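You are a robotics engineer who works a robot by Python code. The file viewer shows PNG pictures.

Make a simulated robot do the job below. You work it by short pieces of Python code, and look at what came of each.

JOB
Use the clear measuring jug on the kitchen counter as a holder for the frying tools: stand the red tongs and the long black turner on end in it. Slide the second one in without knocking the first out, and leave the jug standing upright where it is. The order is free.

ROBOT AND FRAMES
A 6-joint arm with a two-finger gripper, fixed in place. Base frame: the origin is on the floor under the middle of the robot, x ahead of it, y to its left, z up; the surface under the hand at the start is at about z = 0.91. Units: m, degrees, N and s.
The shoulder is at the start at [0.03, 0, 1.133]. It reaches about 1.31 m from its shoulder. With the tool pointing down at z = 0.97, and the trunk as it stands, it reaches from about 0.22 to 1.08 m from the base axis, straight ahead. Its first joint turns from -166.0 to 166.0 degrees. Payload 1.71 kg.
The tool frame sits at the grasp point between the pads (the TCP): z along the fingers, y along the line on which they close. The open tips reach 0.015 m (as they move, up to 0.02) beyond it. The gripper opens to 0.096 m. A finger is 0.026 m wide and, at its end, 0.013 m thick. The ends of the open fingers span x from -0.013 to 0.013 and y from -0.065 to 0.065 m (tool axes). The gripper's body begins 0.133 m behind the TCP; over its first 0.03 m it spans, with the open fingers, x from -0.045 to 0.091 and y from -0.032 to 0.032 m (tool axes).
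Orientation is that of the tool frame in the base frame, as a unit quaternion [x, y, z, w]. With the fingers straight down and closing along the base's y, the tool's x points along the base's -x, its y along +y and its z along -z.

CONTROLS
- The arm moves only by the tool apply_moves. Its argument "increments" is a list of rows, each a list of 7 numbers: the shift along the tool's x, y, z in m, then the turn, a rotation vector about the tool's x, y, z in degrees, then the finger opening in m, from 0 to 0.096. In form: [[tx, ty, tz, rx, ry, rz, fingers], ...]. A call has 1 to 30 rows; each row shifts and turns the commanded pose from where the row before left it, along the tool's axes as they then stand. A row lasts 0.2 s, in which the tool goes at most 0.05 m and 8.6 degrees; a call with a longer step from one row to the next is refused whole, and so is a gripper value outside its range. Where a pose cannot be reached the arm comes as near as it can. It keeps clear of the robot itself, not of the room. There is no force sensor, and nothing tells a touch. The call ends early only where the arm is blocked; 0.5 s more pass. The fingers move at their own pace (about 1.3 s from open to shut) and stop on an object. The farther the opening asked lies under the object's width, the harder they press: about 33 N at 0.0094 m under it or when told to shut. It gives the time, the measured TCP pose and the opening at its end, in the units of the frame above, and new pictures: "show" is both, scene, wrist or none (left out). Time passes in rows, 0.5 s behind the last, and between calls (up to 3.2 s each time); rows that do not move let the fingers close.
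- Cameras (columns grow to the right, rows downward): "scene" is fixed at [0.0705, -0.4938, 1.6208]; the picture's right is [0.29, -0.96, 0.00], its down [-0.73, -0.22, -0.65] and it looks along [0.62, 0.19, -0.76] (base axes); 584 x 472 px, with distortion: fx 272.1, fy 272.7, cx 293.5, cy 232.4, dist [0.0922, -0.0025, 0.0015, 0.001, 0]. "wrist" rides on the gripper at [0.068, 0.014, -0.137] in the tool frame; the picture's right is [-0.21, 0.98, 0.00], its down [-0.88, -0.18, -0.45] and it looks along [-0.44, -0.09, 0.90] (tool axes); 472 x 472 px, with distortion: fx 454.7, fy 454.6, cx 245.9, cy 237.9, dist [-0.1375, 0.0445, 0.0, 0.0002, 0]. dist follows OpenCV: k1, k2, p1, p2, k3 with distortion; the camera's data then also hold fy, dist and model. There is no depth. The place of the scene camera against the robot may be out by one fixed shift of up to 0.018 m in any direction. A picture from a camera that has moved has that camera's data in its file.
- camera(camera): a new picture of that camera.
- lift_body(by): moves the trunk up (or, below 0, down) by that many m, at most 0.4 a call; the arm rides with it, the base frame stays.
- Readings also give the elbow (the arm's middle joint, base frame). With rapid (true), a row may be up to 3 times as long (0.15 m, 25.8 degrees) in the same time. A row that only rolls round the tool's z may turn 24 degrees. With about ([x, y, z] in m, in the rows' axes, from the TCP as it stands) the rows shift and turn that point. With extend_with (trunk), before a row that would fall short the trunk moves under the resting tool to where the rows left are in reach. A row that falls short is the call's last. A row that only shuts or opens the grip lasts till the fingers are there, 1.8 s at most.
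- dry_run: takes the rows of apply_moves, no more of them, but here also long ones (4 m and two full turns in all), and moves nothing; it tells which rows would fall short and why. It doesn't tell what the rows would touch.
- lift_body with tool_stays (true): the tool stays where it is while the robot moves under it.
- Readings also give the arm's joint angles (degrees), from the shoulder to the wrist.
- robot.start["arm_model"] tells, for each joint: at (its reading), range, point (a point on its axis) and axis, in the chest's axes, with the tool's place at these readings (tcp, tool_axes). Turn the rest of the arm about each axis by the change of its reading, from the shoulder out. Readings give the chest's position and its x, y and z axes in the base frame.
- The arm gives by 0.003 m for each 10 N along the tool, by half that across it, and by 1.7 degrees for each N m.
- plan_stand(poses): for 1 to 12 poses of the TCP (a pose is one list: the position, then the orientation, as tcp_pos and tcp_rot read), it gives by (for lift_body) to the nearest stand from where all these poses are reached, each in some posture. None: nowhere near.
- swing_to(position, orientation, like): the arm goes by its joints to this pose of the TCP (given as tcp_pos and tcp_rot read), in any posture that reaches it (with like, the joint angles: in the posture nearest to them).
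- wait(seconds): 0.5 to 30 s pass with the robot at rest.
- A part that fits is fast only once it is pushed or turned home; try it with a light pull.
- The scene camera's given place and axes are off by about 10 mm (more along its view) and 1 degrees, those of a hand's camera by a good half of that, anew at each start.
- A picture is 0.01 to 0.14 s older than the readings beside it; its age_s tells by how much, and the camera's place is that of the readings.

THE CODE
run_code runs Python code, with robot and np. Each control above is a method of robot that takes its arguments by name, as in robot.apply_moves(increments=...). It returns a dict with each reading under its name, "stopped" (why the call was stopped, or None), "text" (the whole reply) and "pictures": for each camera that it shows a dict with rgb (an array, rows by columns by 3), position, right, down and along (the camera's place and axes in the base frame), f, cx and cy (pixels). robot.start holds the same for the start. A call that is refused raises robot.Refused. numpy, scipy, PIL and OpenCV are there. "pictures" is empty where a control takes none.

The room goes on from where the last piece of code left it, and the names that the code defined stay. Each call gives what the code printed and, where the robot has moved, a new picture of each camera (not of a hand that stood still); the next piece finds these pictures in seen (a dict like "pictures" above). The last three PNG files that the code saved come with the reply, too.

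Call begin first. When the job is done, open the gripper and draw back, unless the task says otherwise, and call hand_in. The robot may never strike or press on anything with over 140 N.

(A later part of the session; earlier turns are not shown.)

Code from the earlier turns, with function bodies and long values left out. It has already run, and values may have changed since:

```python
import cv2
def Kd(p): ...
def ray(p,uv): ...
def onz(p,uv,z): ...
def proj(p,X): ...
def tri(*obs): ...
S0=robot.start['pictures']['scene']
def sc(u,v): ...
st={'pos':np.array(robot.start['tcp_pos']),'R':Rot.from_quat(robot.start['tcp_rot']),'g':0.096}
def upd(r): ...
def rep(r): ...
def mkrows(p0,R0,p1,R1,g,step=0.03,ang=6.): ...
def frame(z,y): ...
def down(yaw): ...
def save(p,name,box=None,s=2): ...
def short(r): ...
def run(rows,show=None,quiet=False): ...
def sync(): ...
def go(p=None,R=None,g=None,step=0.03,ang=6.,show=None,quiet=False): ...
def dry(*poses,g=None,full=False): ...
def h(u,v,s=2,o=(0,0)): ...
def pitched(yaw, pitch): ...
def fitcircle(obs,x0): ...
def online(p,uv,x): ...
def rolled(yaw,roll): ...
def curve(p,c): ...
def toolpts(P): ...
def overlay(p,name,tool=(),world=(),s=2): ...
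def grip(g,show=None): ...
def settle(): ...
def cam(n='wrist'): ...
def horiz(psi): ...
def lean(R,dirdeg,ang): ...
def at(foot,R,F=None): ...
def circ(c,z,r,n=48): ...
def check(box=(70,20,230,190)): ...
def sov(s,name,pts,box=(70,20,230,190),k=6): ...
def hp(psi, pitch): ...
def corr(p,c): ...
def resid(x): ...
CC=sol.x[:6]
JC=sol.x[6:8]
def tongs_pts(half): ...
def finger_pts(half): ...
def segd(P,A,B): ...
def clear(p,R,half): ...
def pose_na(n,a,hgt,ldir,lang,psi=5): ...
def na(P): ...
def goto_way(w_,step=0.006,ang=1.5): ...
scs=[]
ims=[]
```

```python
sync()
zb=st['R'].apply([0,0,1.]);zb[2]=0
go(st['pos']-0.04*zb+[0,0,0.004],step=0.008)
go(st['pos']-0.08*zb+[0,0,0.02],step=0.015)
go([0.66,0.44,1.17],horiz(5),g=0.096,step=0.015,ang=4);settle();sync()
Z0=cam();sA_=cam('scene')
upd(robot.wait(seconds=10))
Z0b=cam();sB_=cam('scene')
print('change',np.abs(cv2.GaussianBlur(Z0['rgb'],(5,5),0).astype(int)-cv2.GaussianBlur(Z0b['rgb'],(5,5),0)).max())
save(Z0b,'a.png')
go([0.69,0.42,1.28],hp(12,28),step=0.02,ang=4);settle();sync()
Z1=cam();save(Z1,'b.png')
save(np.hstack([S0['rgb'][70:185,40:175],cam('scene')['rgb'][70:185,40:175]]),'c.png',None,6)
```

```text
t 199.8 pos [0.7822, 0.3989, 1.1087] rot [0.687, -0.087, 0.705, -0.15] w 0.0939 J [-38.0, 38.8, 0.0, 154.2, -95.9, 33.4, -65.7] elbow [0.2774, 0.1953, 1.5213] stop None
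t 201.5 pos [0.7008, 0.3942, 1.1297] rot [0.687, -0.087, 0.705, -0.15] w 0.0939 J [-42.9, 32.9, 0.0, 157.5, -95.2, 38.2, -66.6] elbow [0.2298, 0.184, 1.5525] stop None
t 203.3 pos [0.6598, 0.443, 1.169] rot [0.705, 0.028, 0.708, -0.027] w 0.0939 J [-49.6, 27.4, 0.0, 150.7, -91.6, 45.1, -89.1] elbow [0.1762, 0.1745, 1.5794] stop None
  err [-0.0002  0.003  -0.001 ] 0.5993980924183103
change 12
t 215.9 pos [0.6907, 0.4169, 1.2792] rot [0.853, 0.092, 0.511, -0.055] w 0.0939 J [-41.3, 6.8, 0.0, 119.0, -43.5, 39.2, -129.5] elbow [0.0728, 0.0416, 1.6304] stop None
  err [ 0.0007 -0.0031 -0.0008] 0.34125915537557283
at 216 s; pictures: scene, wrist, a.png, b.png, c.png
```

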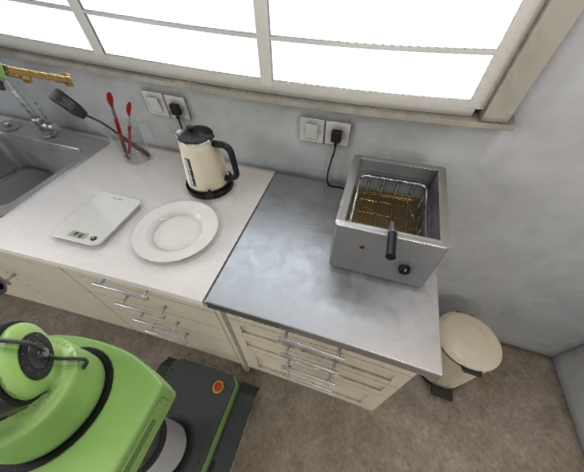

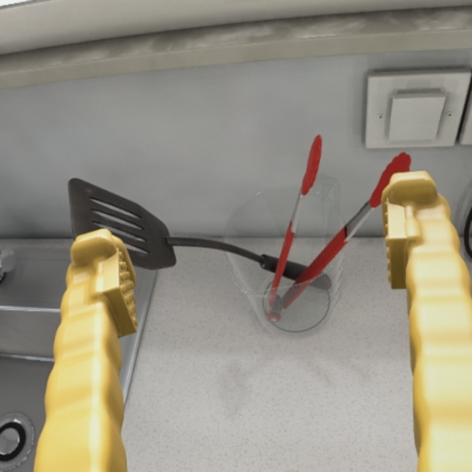

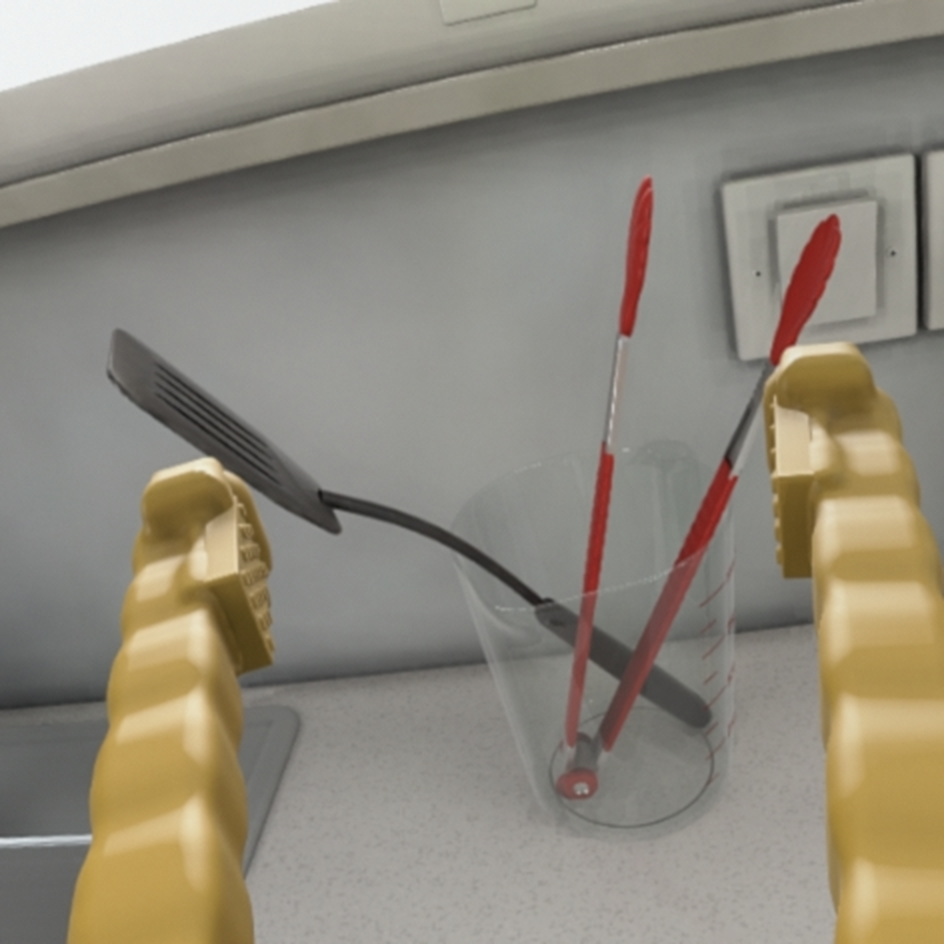

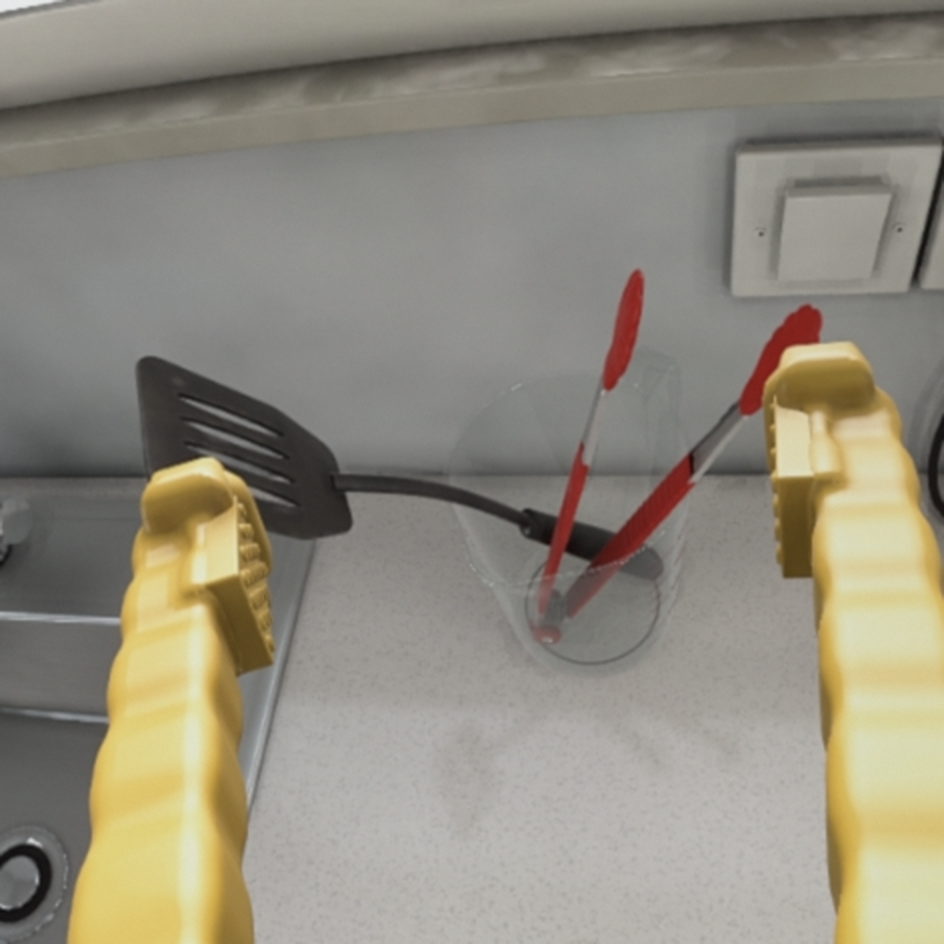

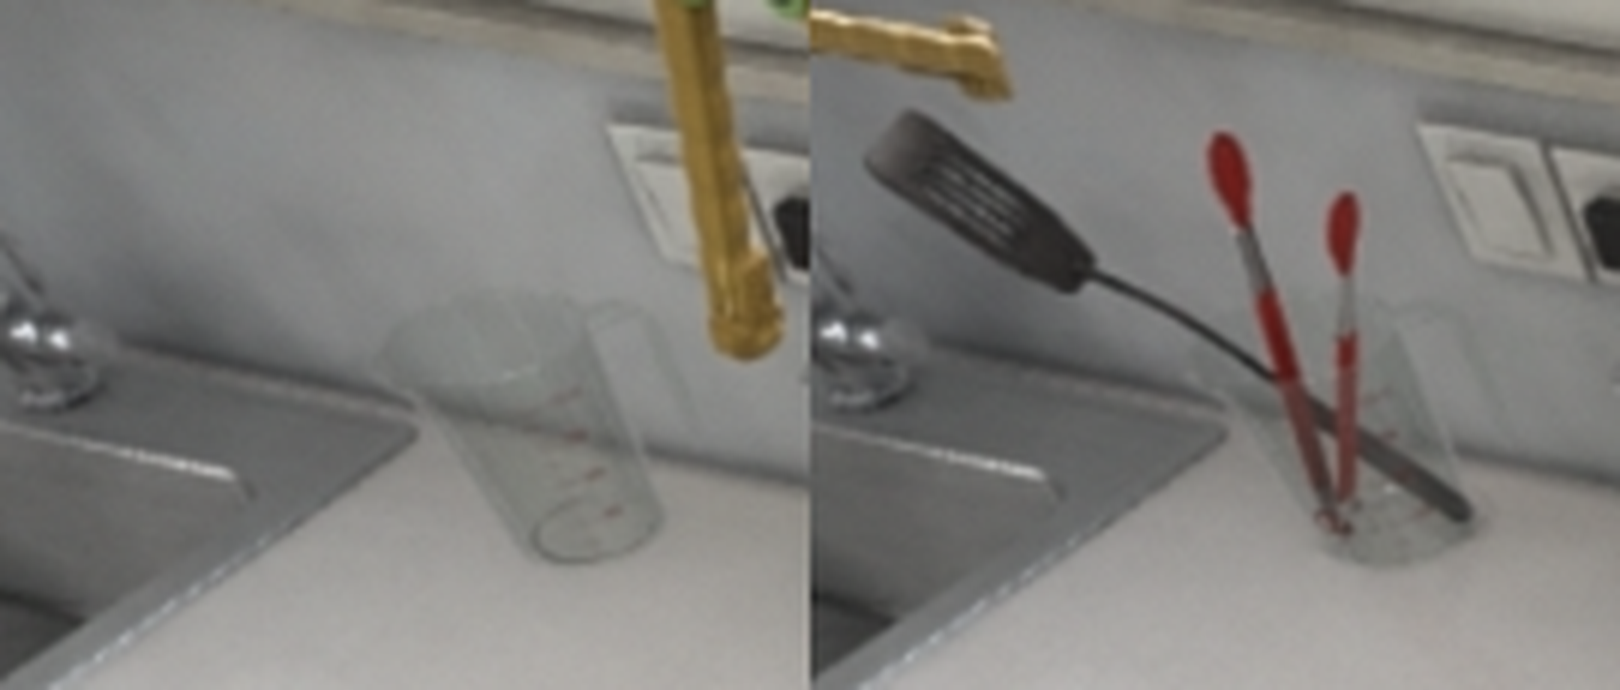

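```python
q0,q1=corr(Z0b,CC),corr(Z1,CC)
pvt=tri((q0,h(581,789)),(q1,h(546,638)))[0];t1=tri((q0,h(648,180)),(q1,h(638,271)))[0];t2=tri((q0,h(835,216)),(q1,h(812,308)))[0]
v=(t1+t2)/2-(pvt+[0.015,0,0]);print('tongs pivot',pvt,'tips',t1,t2,'lean',np.degrees(np.arccos(v[2]/np.linalg.norm(v))))
f2=tri((q0,h(700,715)),(q1,h(650,564)))[0];n2=tri((q0,h(322,497)),(q1,h(335,482)))[0];v=n2-f2;print('turner',f2,n2,np.degrees(np.arccos(v[2]/np.linalg.norm(v))))
print('jug base',np.mean([onz(q0,h(*uv),0.913) for uv in[(552,773),(714,764)]],axis=0),JC)
go([0.65,0.36,1.31],hp(0,45),g=0.096,step=0.02,ang=4)
upd(robot.wait(seconds=5))
E=cam('scene')
save(np.hstack([S0['rgb'][60:320,30:470],E['rgb'][60:320,30:470]]),'a.png',None,2)
```

```text
tongs pivot [0.8198 0.4654 0.9339] tips [0.8453 0.4026 1.1865] [0.8476 0.3404 1.163 ] lean 21.44396565084897
turner [0.8774 0.4076 0.9177] [0.816  0.5372 1.0994] 38.29699708295881
jug base [0.8497 0.4433 0.913 ] [0.8547 0.4432]
t 218.0 pos [0.6513, 0.3596, 1.3099] rot [0.925, 0.002, 0.38, -0.001] w 0.0939 J [-40.5, 1.5, 0.0, 107.2, -33.5, 57.0, -129.5] elbow [0.0403, 0.0083, 1.6308] stop None
at 223 s; pictures: scene, wrist, a.png
```

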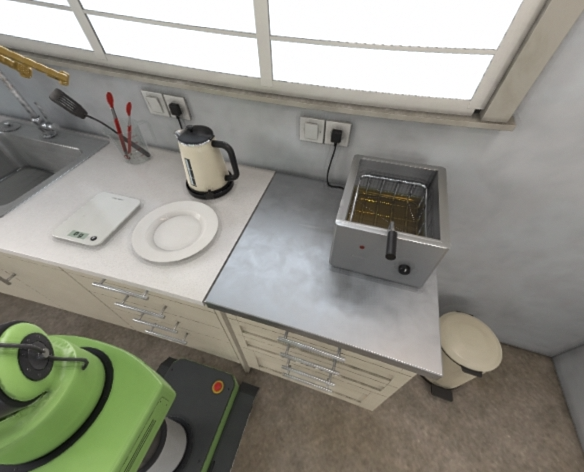

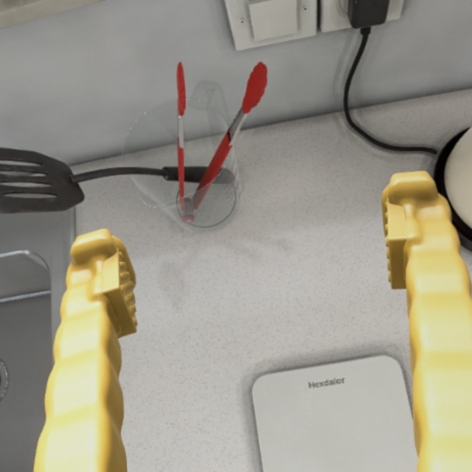

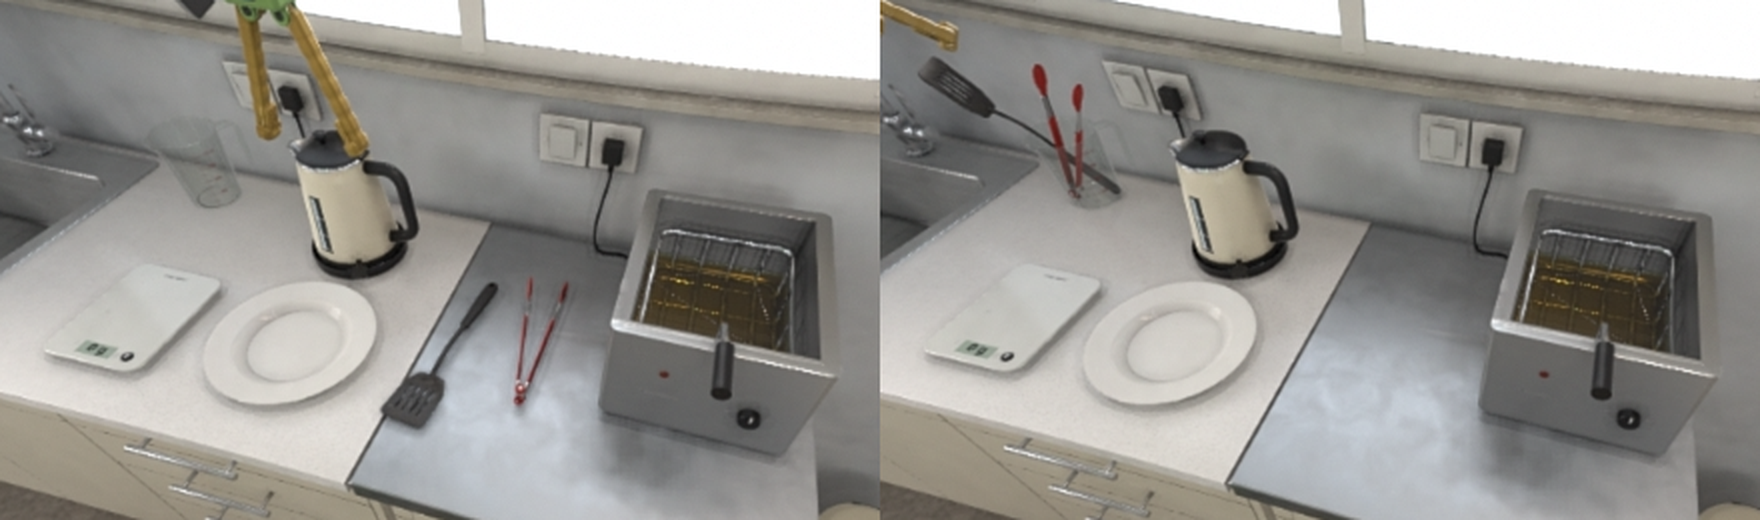

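Request:
hand_in()

```text
Handed in.
```

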